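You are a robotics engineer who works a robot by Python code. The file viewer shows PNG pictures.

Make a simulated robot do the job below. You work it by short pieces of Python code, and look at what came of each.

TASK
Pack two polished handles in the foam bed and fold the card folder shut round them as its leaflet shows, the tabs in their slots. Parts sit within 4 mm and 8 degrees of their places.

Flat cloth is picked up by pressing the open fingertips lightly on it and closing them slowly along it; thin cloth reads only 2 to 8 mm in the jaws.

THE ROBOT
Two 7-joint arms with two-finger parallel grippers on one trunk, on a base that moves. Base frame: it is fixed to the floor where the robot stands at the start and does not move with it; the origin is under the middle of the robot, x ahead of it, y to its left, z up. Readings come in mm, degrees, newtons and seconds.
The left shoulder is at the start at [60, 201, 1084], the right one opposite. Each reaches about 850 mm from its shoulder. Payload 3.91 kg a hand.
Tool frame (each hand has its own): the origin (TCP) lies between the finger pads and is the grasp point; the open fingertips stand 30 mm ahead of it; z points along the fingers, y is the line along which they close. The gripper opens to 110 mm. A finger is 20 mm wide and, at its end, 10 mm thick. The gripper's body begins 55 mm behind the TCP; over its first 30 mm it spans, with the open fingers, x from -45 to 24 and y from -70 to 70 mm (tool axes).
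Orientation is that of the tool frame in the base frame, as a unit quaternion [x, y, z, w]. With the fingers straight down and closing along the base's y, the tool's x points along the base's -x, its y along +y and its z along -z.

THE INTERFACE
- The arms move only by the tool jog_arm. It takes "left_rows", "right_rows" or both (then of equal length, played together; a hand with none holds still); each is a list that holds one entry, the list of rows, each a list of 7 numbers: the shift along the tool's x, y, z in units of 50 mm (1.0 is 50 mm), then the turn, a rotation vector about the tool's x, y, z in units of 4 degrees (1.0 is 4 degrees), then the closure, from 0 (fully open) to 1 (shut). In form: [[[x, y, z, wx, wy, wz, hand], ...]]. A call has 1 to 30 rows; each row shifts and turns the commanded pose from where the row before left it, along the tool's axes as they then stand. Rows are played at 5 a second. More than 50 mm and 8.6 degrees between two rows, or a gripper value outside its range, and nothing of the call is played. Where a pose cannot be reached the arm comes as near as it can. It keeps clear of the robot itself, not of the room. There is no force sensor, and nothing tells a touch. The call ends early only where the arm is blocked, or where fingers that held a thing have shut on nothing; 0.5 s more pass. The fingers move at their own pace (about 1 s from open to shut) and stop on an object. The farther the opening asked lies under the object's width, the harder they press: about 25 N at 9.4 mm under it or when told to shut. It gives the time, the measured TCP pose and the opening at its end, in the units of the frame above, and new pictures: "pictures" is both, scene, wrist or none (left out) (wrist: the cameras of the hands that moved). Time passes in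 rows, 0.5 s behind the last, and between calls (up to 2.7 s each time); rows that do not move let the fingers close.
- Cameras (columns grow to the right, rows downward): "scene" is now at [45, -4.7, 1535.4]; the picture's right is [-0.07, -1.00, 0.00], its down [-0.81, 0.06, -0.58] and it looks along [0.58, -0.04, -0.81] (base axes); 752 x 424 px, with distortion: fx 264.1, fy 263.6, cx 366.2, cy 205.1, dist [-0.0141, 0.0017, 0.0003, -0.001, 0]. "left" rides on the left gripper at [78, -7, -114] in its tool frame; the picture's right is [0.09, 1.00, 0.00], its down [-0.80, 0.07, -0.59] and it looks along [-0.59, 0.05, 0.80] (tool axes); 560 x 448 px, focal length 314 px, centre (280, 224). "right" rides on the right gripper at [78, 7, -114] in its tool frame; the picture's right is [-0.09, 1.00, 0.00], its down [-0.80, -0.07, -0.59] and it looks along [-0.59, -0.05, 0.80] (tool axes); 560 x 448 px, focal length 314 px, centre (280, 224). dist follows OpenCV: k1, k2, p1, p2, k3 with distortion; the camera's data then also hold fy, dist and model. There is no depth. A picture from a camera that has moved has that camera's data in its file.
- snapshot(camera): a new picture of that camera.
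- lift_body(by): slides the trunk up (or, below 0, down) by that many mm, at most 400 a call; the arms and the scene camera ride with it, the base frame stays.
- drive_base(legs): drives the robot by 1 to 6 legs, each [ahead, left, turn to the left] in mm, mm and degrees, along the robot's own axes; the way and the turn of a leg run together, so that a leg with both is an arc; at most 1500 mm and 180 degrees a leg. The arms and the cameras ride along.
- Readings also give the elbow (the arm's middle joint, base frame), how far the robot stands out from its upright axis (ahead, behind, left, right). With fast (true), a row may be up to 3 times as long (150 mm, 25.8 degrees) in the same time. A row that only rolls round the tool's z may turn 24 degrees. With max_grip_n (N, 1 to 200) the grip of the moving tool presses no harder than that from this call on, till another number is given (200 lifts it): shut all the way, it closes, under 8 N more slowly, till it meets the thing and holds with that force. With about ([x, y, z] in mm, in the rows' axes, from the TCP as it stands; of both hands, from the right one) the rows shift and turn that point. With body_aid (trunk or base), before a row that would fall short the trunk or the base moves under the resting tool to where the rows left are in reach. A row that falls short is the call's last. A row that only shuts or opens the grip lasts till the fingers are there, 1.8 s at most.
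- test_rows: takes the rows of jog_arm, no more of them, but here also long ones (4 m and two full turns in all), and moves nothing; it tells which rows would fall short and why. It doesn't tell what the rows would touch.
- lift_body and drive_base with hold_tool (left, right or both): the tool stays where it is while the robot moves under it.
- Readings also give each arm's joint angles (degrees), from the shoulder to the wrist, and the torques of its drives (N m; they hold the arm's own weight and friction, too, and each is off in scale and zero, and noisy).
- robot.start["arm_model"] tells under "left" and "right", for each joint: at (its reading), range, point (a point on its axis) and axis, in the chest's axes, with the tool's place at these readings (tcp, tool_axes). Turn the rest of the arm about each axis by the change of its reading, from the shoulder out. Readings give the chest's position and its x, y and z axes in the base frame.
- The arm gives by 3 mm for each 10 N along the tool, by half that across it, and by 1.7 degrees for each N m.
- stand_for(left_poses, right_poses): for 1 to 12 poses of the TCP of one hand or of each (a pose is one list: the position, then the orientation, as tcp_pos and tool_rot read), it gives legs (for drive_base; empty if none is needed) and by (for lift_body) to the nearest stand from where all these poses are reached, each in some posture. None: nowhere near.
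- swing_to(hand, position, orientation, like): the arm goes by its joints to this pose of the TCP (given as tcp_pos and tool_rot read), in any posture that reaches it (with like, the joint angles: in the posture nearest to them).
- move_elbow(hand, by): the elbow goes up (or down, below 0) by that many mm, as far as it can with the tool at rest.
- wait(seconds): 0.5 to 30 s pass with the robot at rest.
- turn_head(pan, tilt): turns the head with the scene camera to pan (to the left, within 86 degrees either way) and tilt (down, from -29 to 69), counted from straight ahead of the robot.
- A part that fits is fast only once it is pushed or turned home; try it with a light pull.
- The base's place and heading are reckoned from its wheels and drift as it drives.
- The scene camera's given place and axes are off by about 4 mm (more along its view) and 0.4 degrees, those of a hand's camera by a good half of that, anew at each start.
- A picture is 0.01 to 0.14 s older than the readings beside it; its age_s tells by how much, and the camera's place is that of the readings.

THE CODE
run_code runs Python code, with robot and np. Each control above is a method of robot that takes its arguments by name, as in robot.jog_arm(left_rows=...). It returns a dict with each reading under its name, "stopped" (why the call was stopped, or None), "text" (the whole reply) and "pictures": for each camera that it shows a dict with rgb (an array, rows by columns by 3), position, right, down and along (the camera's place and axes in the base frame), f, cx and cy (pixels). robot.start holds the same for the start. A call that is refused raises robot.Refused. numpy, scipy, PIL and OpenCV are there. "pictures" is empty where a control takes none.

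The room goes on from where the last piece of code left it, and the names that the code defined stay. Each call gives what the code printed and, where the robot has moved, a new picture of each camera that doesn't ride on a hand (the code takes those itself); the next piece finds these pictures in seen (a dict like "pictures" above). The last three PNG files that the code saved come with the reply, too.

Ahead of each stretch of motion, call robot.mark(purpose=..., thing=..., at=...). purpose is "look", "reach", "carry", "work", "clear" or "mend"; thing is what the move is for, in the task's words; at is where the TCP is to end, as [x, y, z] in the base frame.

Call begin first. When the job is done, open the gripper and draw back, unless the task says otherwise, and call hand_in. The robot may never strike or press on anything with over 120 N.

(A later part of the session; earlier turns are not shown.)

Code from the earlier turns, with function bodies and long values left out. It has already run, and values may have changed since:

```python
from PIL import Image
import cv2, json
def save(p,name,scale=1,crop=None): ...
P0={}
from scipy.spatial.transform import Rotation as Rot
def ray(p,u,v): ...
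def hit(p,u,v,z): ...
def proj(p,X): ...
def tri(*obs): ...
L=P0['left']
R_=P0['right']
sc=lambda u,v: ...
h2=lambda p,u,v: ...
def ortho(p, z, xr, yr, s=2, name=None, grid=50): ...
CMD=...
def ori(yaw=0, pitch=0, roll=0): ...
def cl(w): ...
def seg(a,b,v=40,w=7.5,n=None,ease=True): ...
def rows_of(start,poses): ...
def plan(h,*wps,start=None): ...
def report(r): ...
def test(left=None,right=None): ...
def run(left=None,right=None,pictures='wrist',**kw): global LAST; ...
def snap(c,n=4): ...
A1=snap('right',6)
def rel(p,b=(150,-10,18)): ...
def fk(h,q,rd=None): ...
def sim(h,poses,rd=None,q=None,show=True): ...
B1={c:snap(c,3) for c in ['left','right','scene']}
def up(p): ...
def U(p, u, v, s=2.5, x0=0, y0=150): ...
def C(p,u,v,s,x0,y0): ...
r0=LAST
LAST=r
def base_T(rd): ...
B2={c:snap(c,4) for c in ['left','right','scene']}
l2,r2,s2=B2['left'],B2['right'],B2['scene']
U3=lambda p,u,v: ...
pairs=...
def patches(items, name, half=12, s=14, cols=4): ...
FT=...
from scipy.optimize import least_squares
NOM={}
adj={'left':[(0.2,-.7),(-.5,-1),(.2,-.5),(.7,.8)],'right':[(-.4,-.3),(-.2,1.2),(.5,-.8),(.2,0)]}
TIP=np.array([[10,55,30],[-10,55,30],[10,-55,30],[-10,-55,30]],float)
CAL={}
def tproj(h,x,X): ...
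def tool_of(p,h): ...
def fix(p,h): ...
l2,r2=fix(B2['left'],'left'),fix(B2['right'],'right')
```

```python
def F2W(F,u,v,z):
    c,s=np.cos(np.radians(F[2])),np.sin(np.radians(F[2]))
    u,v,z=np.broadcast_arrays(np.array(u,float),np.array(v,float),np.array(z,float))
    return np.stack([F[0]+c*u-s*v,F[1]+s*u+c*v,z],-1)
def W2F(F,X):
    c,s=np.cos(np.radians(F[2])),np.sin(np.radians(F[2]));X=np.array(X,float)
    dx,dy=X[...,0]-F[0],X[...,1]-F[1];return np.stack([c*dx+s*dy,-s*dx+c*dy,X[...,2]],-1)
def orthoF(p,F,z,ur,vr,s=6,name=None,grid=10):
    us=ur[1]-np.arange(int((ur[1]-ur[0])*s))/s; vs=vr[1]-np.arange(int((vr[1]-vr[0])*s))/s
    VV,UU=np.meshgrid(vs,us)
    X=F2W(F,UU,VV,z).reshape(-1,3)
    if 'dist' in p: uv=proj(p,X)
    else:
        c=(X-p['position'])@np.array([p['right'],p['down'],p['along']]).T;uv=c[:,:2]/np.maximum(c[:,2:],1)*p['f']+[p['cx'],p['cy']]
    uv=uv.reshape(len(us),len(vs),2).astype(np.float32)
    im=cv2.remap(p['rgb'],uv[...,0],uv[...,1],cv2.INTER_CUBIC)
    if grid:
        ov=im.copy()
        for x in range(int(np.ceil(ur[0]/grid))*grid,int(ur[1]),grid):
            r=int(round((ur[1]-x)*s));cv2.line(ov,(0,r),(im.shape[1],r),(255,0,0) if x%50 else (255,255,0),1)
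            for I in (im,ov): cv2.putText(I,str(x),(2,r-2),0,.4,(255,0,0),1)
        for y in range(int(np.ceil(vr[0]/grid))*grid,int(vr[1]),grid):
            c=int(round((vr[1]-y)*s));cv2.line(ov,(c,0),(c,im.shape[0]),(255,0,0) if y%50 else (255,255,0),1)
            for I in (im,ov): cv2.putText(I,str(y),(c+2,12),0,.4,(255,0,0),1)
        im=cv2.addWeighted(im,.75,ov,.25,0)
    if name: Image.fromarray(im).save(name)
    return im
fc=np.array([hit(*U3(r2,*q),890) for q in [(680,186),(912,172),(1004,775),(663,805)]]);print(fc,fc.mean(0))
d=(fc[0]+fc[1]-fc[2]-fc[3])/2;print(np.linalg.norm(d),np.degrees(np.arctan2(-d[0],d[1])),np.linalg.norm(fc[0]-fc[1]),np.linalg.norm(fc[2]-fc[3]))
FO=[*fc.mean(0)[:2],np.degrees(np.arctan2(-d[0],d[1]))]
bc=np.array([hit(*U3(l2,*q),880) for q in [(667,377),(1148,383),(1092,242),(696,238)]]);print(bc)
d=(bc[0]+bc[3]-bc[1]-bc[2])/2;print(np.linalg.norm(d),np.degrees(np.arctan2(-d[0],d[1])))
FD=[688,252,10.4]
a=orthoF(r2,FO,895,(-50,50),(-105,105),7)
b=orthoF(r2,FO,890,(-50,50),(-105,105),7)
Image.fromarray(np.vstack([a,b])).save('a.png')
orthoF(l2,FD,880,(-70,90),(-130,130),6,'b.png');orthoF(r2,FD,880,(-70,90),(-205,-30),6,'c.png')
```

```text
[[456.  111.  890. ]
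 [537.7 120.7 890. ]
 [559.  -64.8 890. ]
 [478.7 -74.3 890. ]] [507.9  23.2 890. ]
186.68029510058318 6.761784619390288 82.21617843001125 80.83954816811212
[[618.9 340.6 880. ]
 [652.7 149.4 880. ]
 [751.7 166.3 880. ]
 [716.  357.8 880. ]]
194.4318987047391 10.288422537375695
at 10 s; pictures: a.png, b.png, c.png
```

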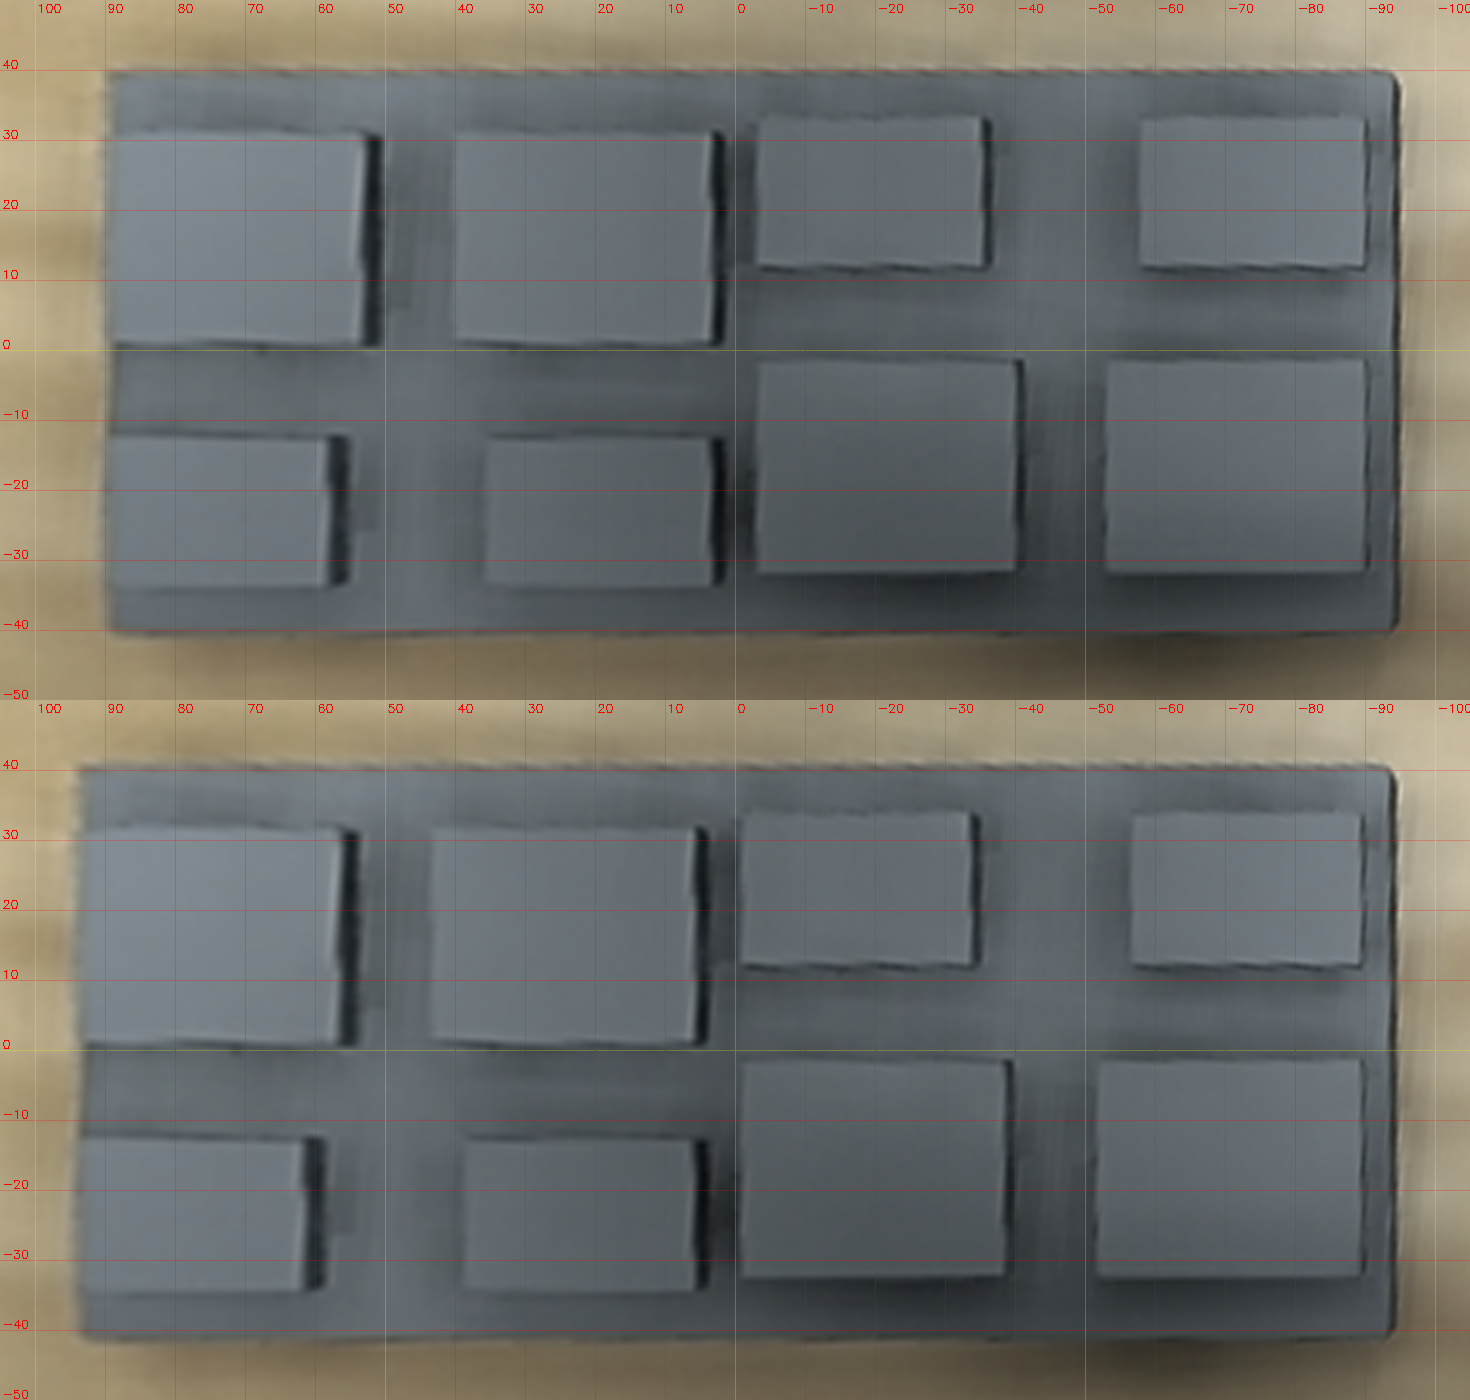

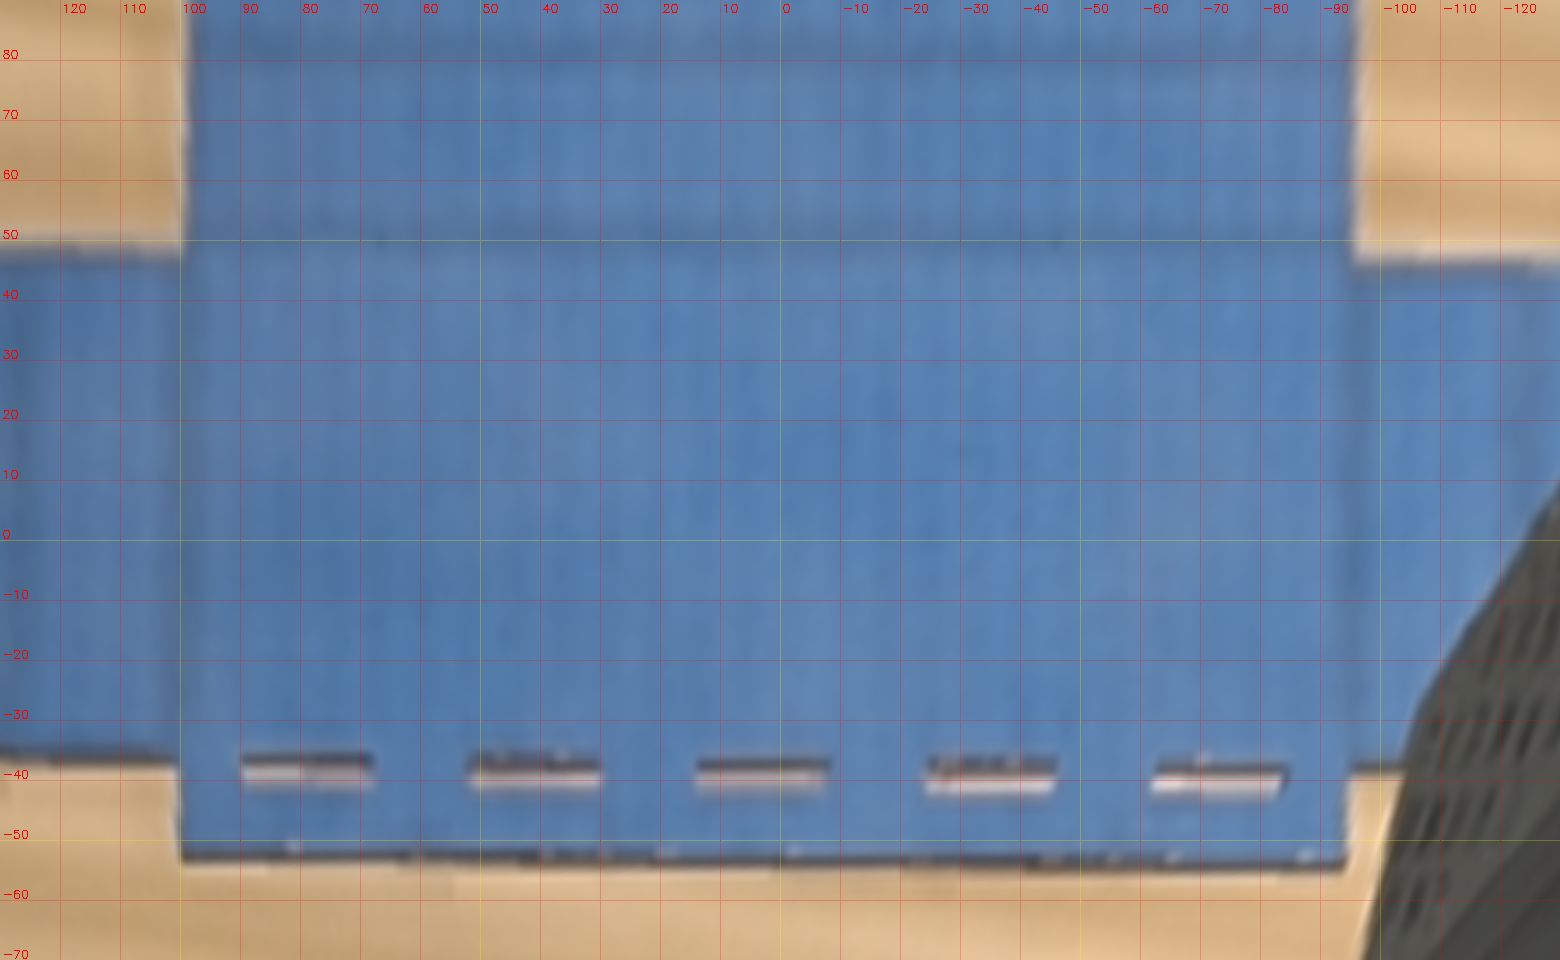

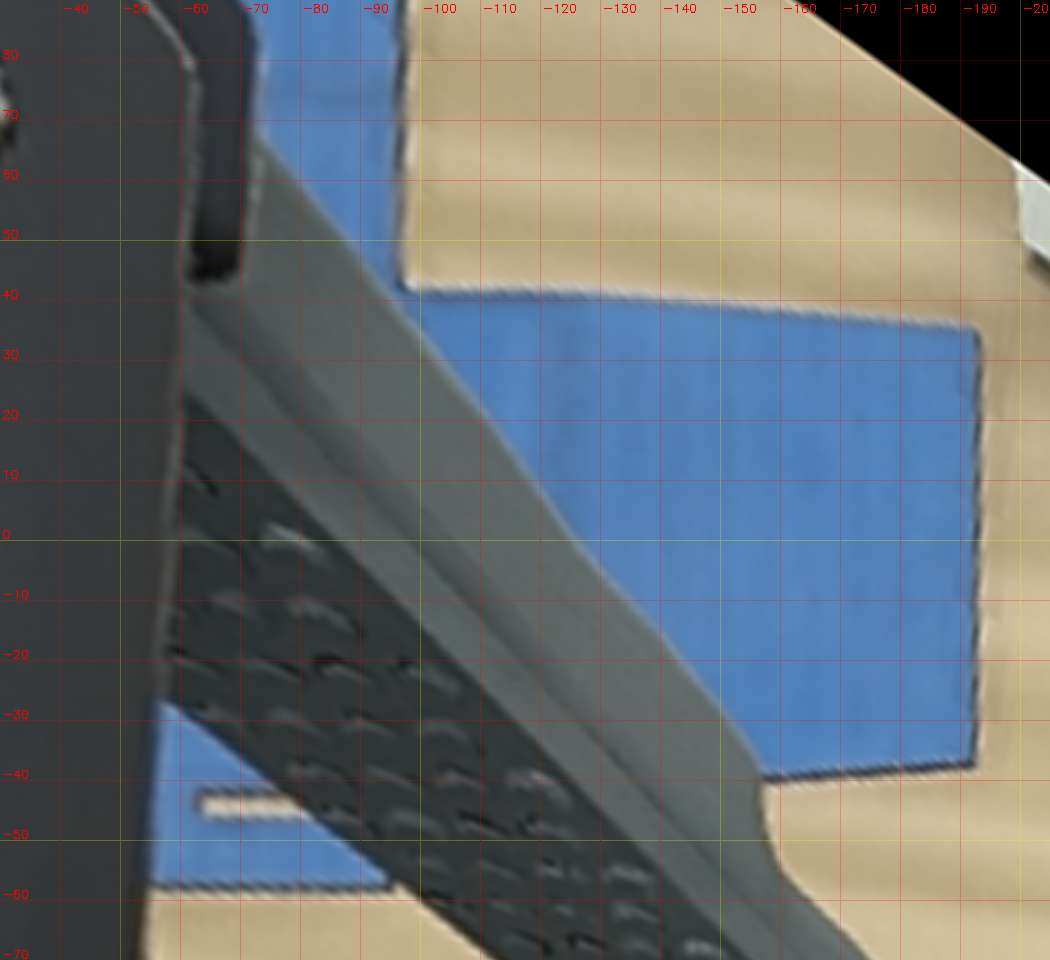

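```python
def look(hs=('left','right'),n=3):
    return {h:(fix(snap(h,n),h) if h!='scene' else snap(h,n)) for h in hs}
def meas(h):
    p=fix(snap(h,1),h);P=np.array(LAST[h+'_tcp_pos']);R=Rot.from_quat(LAST[h+'_tool_rot'])
    return (p['tcp']+P)/2,Rot.concatenate([p['R'],R]).mean()
def anchor(h):
    CMD[h][0],CMD[h][1]=meas(h)
anchor('left');anchor('right')
G=F2W(FO,0,-30,912.5)
pr=plan('right',dict(p=G,R=ori(90+FO[2]),g=cl(100),v=30))
T=F2W(FD,0,-29,925)
full=pr+plan('right',dict(p=G+[0,0,40]),dict(p=T+[0,0,20],R=ori(90+FD[2])),dict(p=T-[0,0,12]),start=pr[-1])
t=test(right=full);o=sim('right',full)
robot.mark(purpose='reach',thing='foam bed',at=G.tolist())
r=run(right=pr)
V=look();save(up(V['right']),'r.png',2.5,(0,150,560,448))
orthoF(V['right'],FO,890,(-60,60),(-105,30),7,'a.png');print(V['right']['tcp'])
```

```text
every row is in reach
right q end [-22.   71.5   8.6  50.4 -28.1  69.9 -44.6] elbow [ 528.6  -18.9 1225.3] wrist [ 693.3  223.5 1118. ] min wall gap elbow 408
t 11.1 stopped None
left [ 460.7  247.9 1059.3] err [-1.  -0.2 -0.5] rot [ 0.  0. -0.] w 110.0 q [-10.7, 2.5, 10.3, 125.3, -32.2, 43.0, 26.4]
right [510.9  -7.6 914.5] err [-0.5 -1.   2. ] rot [ 0.1 -0.1 -0.1] w 100.0 q [-17.5, 31.4, 2.3, 125.3, -36.0, 35.7, -27.5]
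[511.   -7.3 914.1]
at 11 s; pictures: scene, r.png, a.png
```

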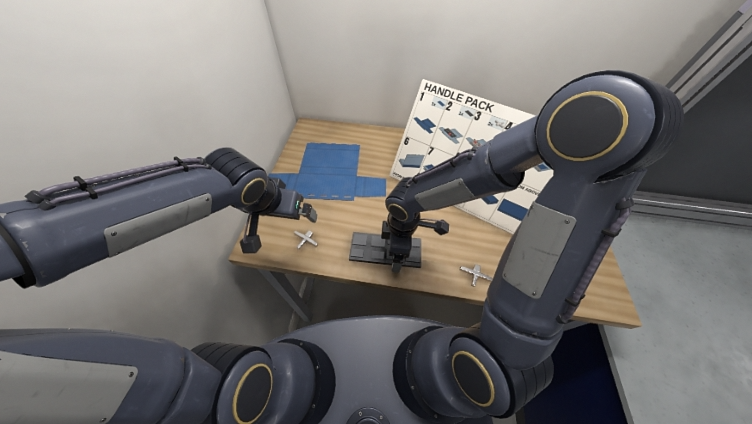

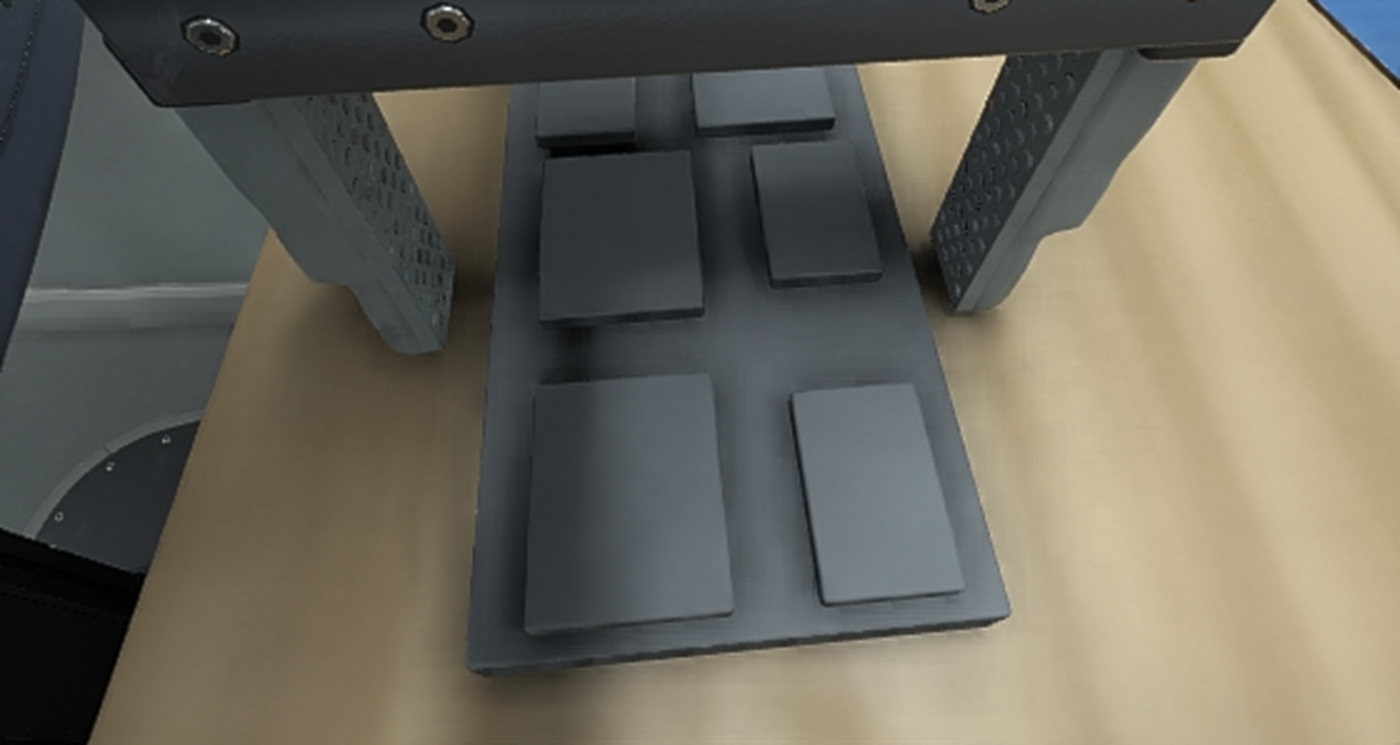

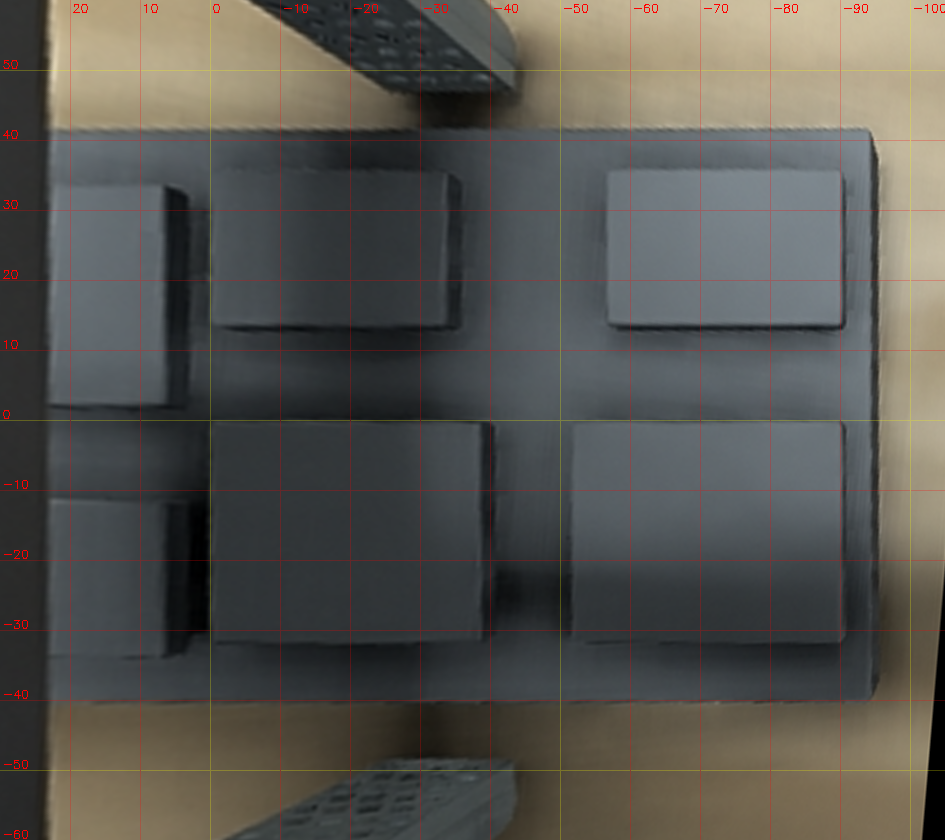

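```python
r=run(right=plan('right',dict(p=CMD['right'][0]+[1,0,-1.5],g=1,n=1),dict(n=4)),max_grip_n=15,pictures=None)
Gm=meas('right');Vg=look(['right'])
print(Gm[0])
if 76<r['right_width']<86:
    T=F2W(FD,1,-29.5,925)
    robot.mark(purpose='carry',thing='foam bed',at=(T-[0,0,11]).tolist())
    pr=plan('right',dict(p=CMD['right'][0]+[4,5,25],n=2),dict(p=T+[-15,-18,12],R=ori(90+FD[2])),dict(p=T,n=2))
    r=run(right=pr)
    V=look();save(up(V['right']),'r.png',2.5,(0,150,560,448));save(up(V['left']),'l.png',4,(130,170,470,320))
    orthoF(V['right'],FD,880,(-80,100),(-125,40),7,'a.png');print(V['right']['tcp'])
```

```text
t 12.2 stopped None
left [ 460.6  247.8 1059.4] err [-1.1 -0.3 -0.4] rot [ 0.  0. -0.] w 110.0 q [-10.7, 2.5, 10.3, 125.3, -32.2, 43.0, 26.4]
right [512.4  -5.7 913.7] err [0.  0.9 2.7] rot [-0.   0.  -0.1] w 82.5 q [-17.3, 31.9, 2.3, 125.0, -36.1, 35.6, -27.7]
[511.9  -6.2 913.6]
t 15.8 stopped None
left [ 460.5  248.3 1059.3] err [-1.2  0.2 -0.5] rot [ 0.  0. -0.] w 110.0 q [-10.7, 2.4, 10.4, 125.4, -32.2, 43.0, 26.4]
right [694.7 221.8 926.2] err [ 0.4 -1.4  1.2] rot [-0.1  0.1 -0.3] w 82.3 q [-22.2, 70.1, 8.9, 50.5, -28.1, 71.3, -44.4]
[693.9 221.8 924.7]
at 16 s; pictures: scene, r.png, l.png, a.png
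```

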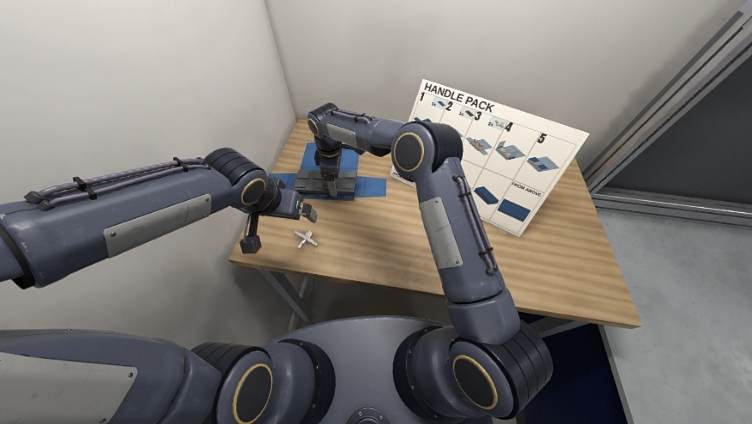

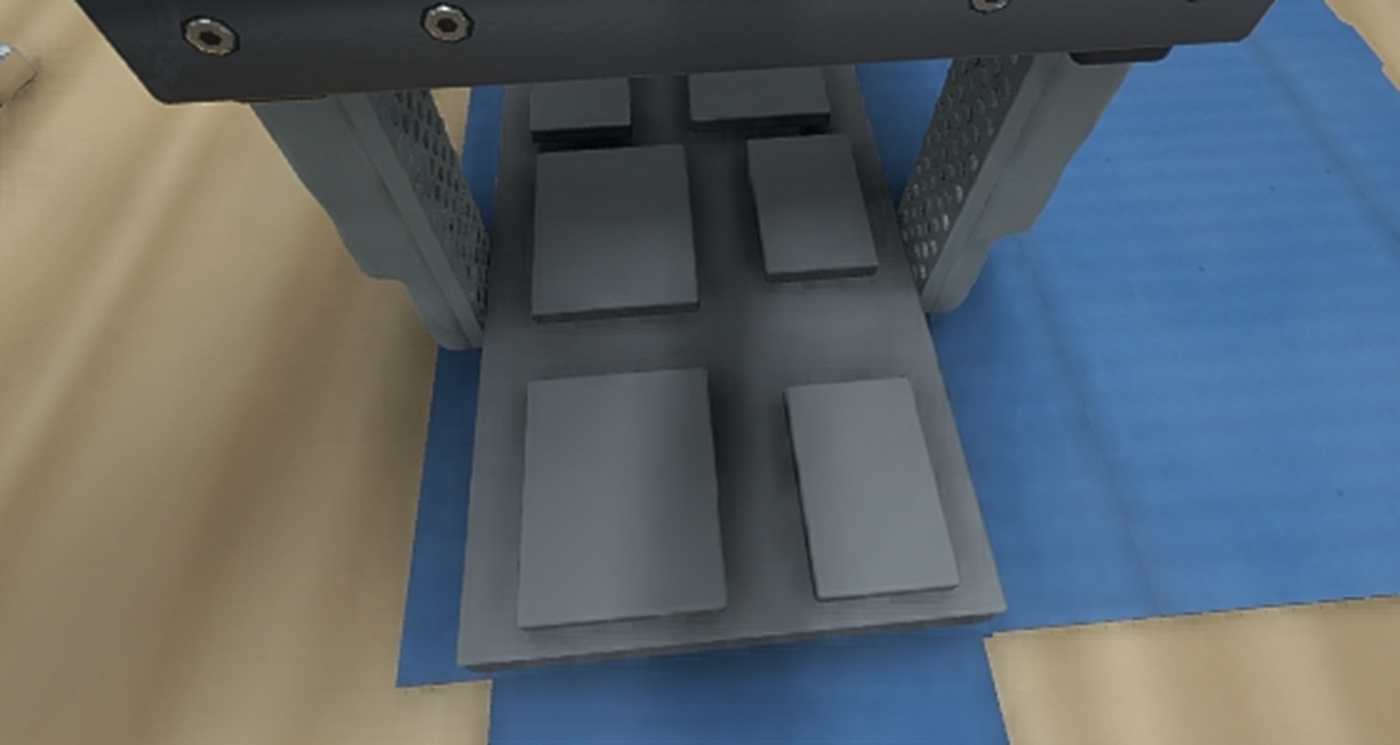

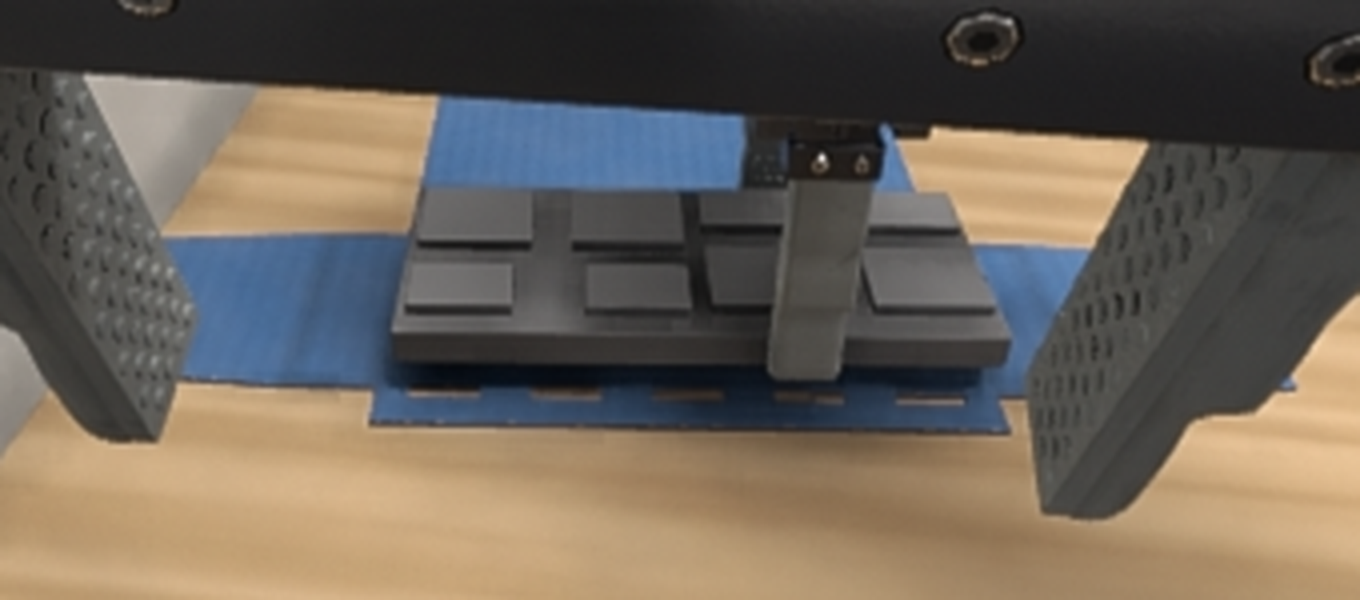

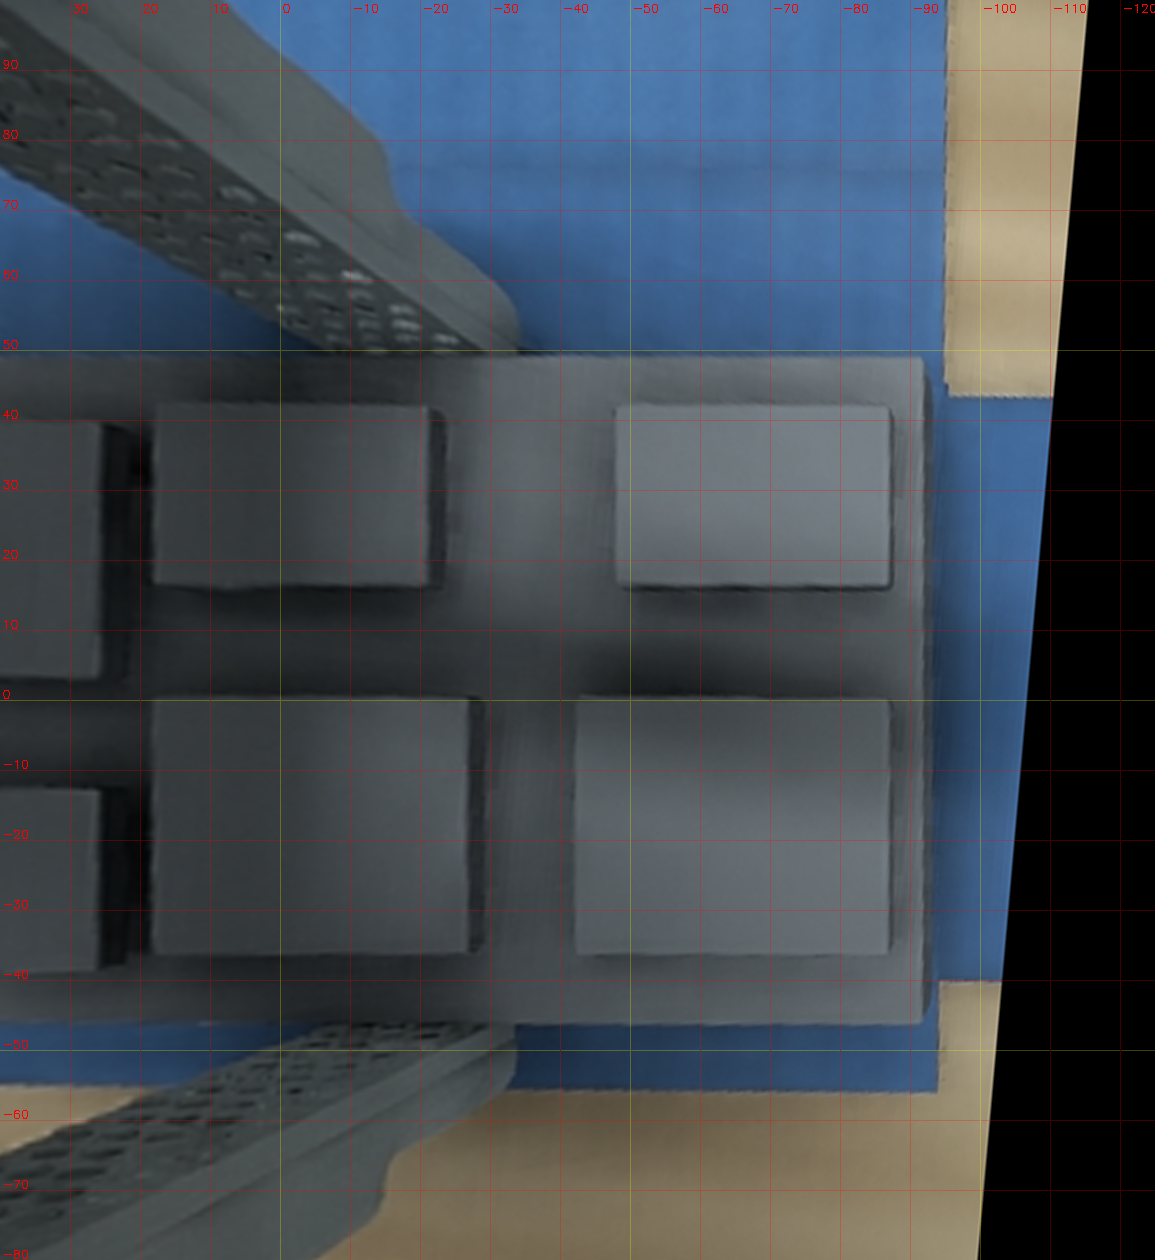

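```python
vr,vl=V['right'],V['left']
for z in (900,901.5,903):
    print(z,W2F(FD,[hit(*U(vr,*q),z) for q in [(458,664),(1005,610),(503,85),(856,67)]]))
    print('  left',W2F(FD,[hit(*U(vl,*q,4,130,170),z) for q in [(391,331),(1010,338),(945,193),(425,188)]]))
print('bottom',W2F(FD,[hit(*U(vl,*q,4,130,170),891.5) for q in [(395,360),(1005,367)]]))
print('folder',W2F(FD,[hit(*U(vl,*q,4,130,170),880) for q in [(369,422),(1011,431)]]))
print(tri(U(vl,1011,431,4,130,170),U(vr,397,686)),tri(U(vl,1010,338,4,130,170),U(vr,458,664)),tri(U3(r2,1455,118),U(vr,985,637)))
```

```text
900 [[-40.8 -93.6 900. ]
 [ 41.5 -93.8 900. ]
 [-41.2  23.3 900. ]
 [ 42.6  21.9 900. ]]
  left [[-34.   92.4 900. ]
 [-34.5 -97.5 900. ]
 [ 48.8 -98.  900. ]
 [ 47.6  90.1 900. ]]
901.5 [[-40.4 -93.8 901.5]
 [ 41.  -94.  901.5]
 [-40.8  21.8 901.5]
 [ 42.   20.4 901.5]]
  left [[-35.9  92.  901.5]
 [-36.4 -96.7 901.5]
 [ 46.4 -97.2 901.5]
 [ 45.2  89.8 901.5]]
903 [[-40.1 -94.  903. ]
 [ 40.5 -94.1 903. ]
 [-40.4  20.4 903. ]
 [ 41.5  19.  903. ]]
  left [[-37.8  91.7 903. ]
 [-38.2 -95.8 903. ]
 [ 44.1 -96.3 903. ]
 [ 42.9  89.5 903. ]]
bottom [[-37.5  91.3 891.5]
 [-38.2 -96.7 891.5]]
folder [[-52.7  98.  880. ]
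 [-54.5 -96.2 880. ]]
(array([650.4, 148.9, 881.4]), [0.8517080380665687, 0.8517080380666074]) (array([665.8, 151.8, 904.5]), [0.4698615456639726, 0.4698615456640122]) (array([749.1, 166.3, 878.4]), [0.1701148377149708, 0.17011483771502156])
at 16 s; pictures: none, as the robot has not moved
```

```python
d=F2W([0,0,FD[2]],1.0,2.9,-10.3)
r=run(right=plan('right',dict(p=CMD['right'][0]+d*[1,1,.5],R=Rot.from_euler('z',-.3,degrees=True)*CMD['right'][1],n=2),dict(p=CMD['right'][0]+d,n=2)))
V=look();print(V['right']['tcp'])
a=orthoF(V['right'],FD,880,(-65,60),(-115,-40),8);b=orthoF(V['right'],FD,891,(-65,60),(-115,-40),8)
Image.fromarray(np.hstack([a,b])).save('a.png');save(up(V['left']),'l.png',6,(190,200,420,290))
```

```text
t 16.9 stopped None
left [ 460.5  248.4 1059.2] err [-1.2  0.3 -0.6] rot [ 0.  0. -0.] w 110.0 q [-10.7, 2.4, 10.4, 125.4, -32.2, 43.0, 26.5]
right [695.1 226.3 915.3] err [0.3 0.1 0.6] rot [-0.1  0.1  0. ] w 82.3 q [-22.2, 71.5, 8.8, 49.8, -28.2, 70.6, -44.3]
[693.8 225.3 916.9]
at 17 s; pictures: scene, a.png, l.png
```

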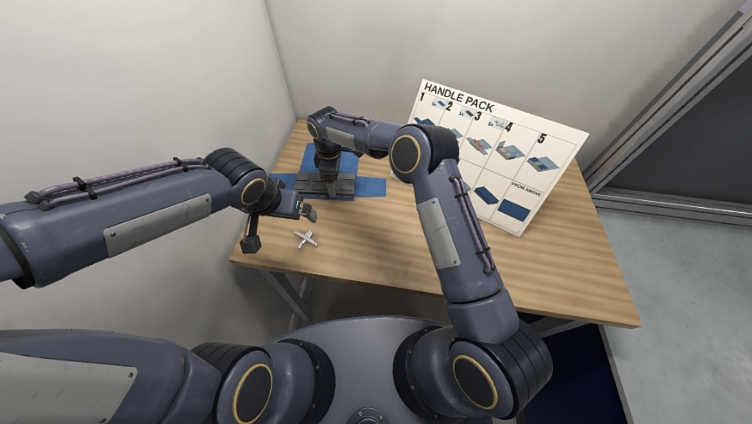

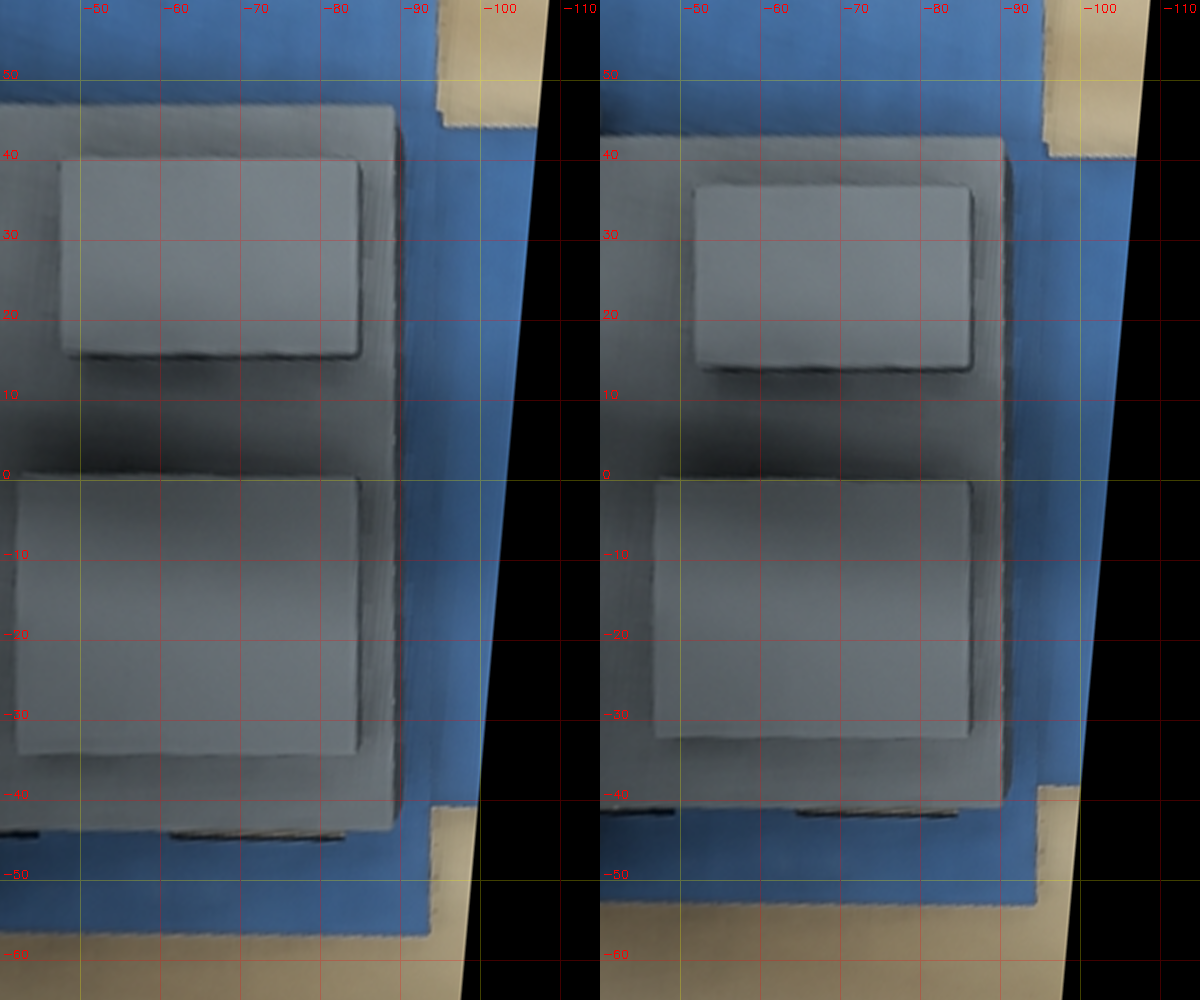

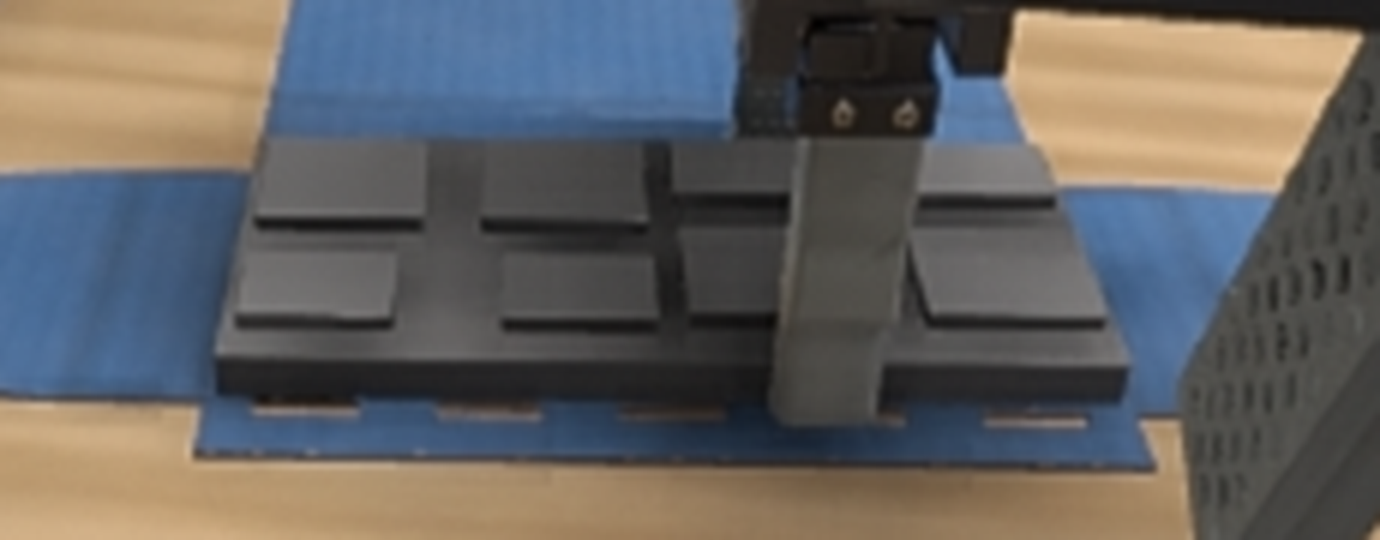

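```python
blf,brf=fix(B1['left'],'left'),fix(B1['right'],'right')
print(tri(U(blf,316,398),U3(l2,737,645)),tri(U(blf,503,422),U3(l2,992,775)),tri(U(blf,449,372),U3(l2,909,651)),tri(U(blf,698,307),U3(l2,1292,632)))
for z in (890,893):
    a,b=hit(*U3(l2,731,654),z),hit(*U3(l2,988,786),z);print('L',a,b,(a+b)/2,np.linalg.norm(a-b),np.degrees(np.arctan2(-(a-b)[0],(a-b)[1])))
    a,b=hit(*U(brf,1208,503),z),hit(*U(brf,1320,742),z);print('R',a,b,hit(*U(brf,1277,643),z),np.degrees(np.arctan2(-(a-b)[0],(a-b)[1])))
print(hit(s2,476.5,273.5,890),hit(s2,306.5,238,890))
HL=[487,243,-17.5];HR=[497,-215,-8]
a=orthoF(l2,HL,891,(-45,35),(-50,50),7);b=orthoF(brf,HR,891,(-45,35),(-50,50),7);c=orthoF(blf,HL,891,(-45,35),(-50,50),7);d=orthoF(fix(P0['right'],'right'),HR,891,(-45,35),(-50,50),7)
Image.fromarray(np.vstack([np.hstack([a,b]),np.hstack([c,d])])).save('a.png')
```

```text
(array([504. , 282.4, 890.6]), [1.3553850935947076, 1.3553850935948295]) (array([482.3, 208. , 889.3]), [0.15528663110719756, 0.15528663110729923]) (array([514.1, 232.7, 887.2]), [0.14230440981953515, 0.14230440981940767]) (array([539.3, 121.3, 889.5]), [0.03492822027732997, 0.03492822027727735])
L [502.3 282.5 890. ] [479.2 208.8 890. ] [490.7 245.7 890. ] 77.21838886124206 -17.442716558770123
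R [ 499.3 -173.4  890. ] [ 489.1 -234.8  890. ] [ 493.9 -211.9  890. ] -9.400221202467742
L [500.5 281.9 893. ] [477.6 209.1 893. ] [489.1 245.5 893. ] 76.29744991036138 -17.44271655877013
R [ 497.3 -173.6  893. ] [ 487.3 -234.3  893. ] [ 492.  -211.8  893. ] -9.400221202467783
[ 501.3 -214.   890. ] [493.9 242.5 890. ]
at 17 s; pictures: a.png
```

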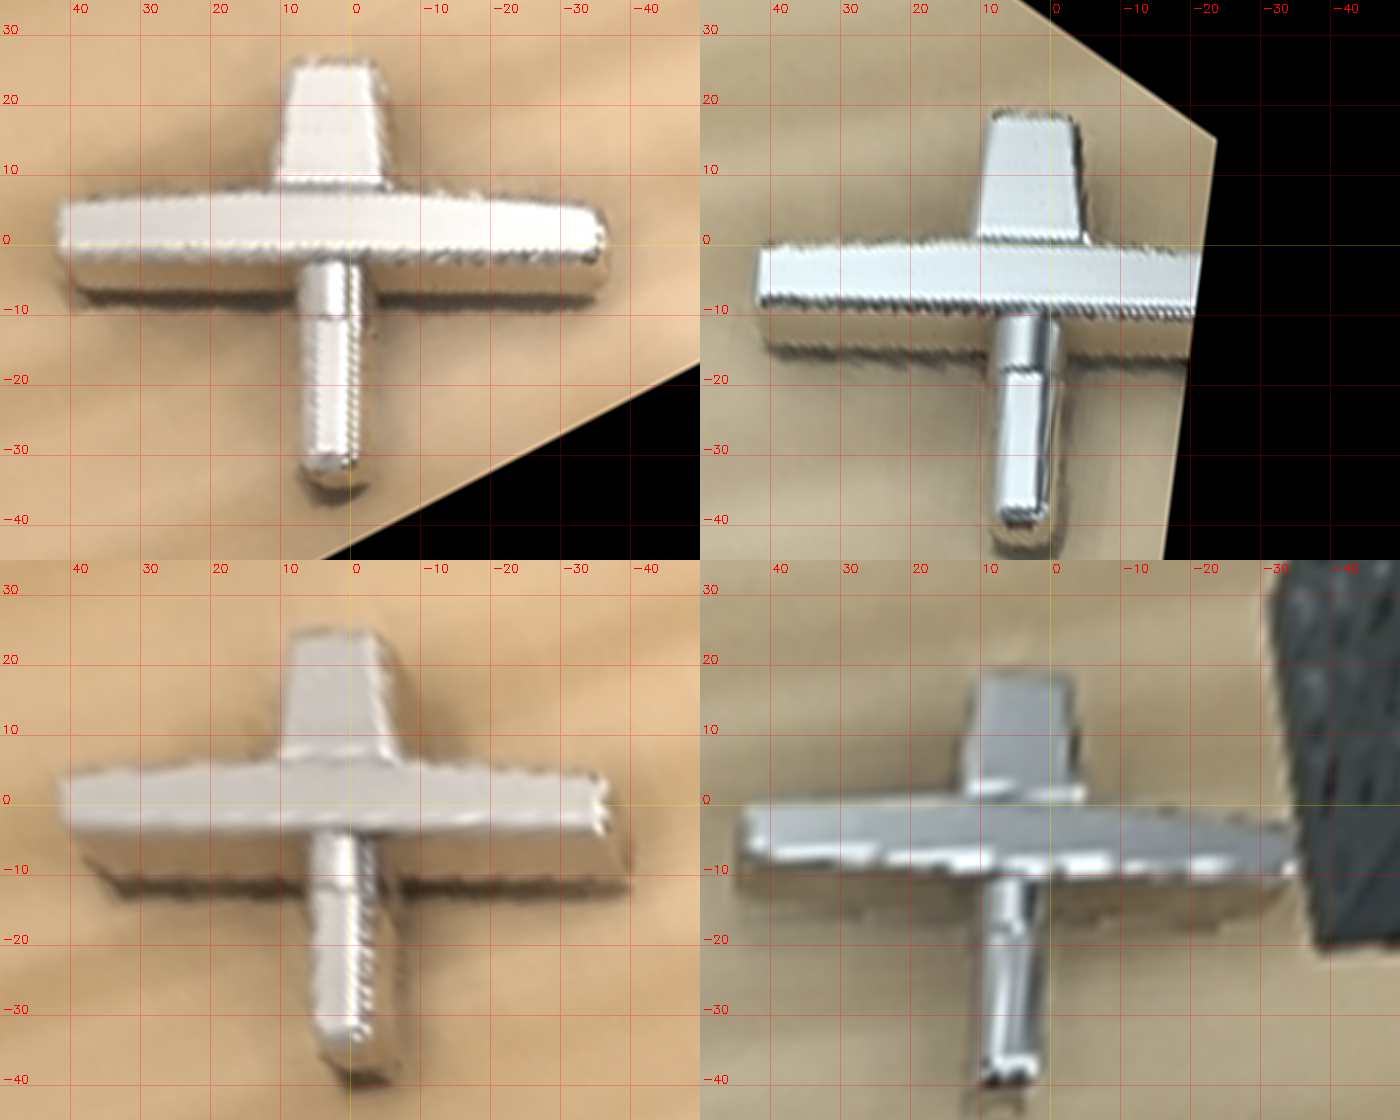

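```python
HL=[490.5,245.5,-17.5];HR=[494,-211,-9.5]
robot.mark(purpose='clear',thing='foam bed',at=(CMD['right'][0]+[0,0,45]).tolist())
pr=plan('right',dict(p=CMD['right'][0]+[.7,0,-.7],n=1),dict(g=cl(94),n=4),dict(p=CMD['right'][0]+[0,0,45],n=3))
r=run(right=pr)
V3=look()
anchor('left')
GL=F2W(HL,0,26,914);GR=F2W(HR,0,26,914)
pr=plan('right',dict(p=GR+[0,0,25],R=ori(90+HR[2]),g=cl(36)))
pl=plan('left',dict(p=GL+[0,0,25],R=ori(90+HL[2]),g=cl(36),n=len(pr)))
o=sim('left',pl);o=sim('right',pr);t=test(left=pl,right=pr)
a=orthoF(V3['right'],FD,880,(-65,60),(-105,100),6);b=orthoF(V3['right'],FD,891,(-65,60),(-105,100),6)
Image.fromarray(np.vstack([a,b])).save('a.png')
```

```text
t 19.4 stopped None
left [ 460.5  248.4 1059.2] err [-1.2  0.3 -0.6] rot [ 0.  0. -0.] w 110.0 q [-10.7, 2.4, 10.4, 125.4, -32.2, 43.0, 26.4]
right [695.2 226.7 959.1] err [ 0.4  0.5 -0.6] rot [-0.1  0.1  0. ] w 94.2 q [-23.5, 68.6, 9.3, 47.6, -27.3, 75.8, -45.0]
left q end [-11.   30.7  -1.8 112.1 -27.7  44.1  85.2] elbow [ 286.6  318.2 1368.1] wrist [ 498.3  270.3 1144. ] min wall gap elbow 41
right q end [  5.7   6.9  -7.1 137.7 -33.4  35.6 -47.9] elbow [ 345.5 -283.1 1397.9] wrist [ 498.3 -185.4 1144. ] min wall gap elbow 425
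every row is in reach
at 19 s; pictures: scene, a.png
```

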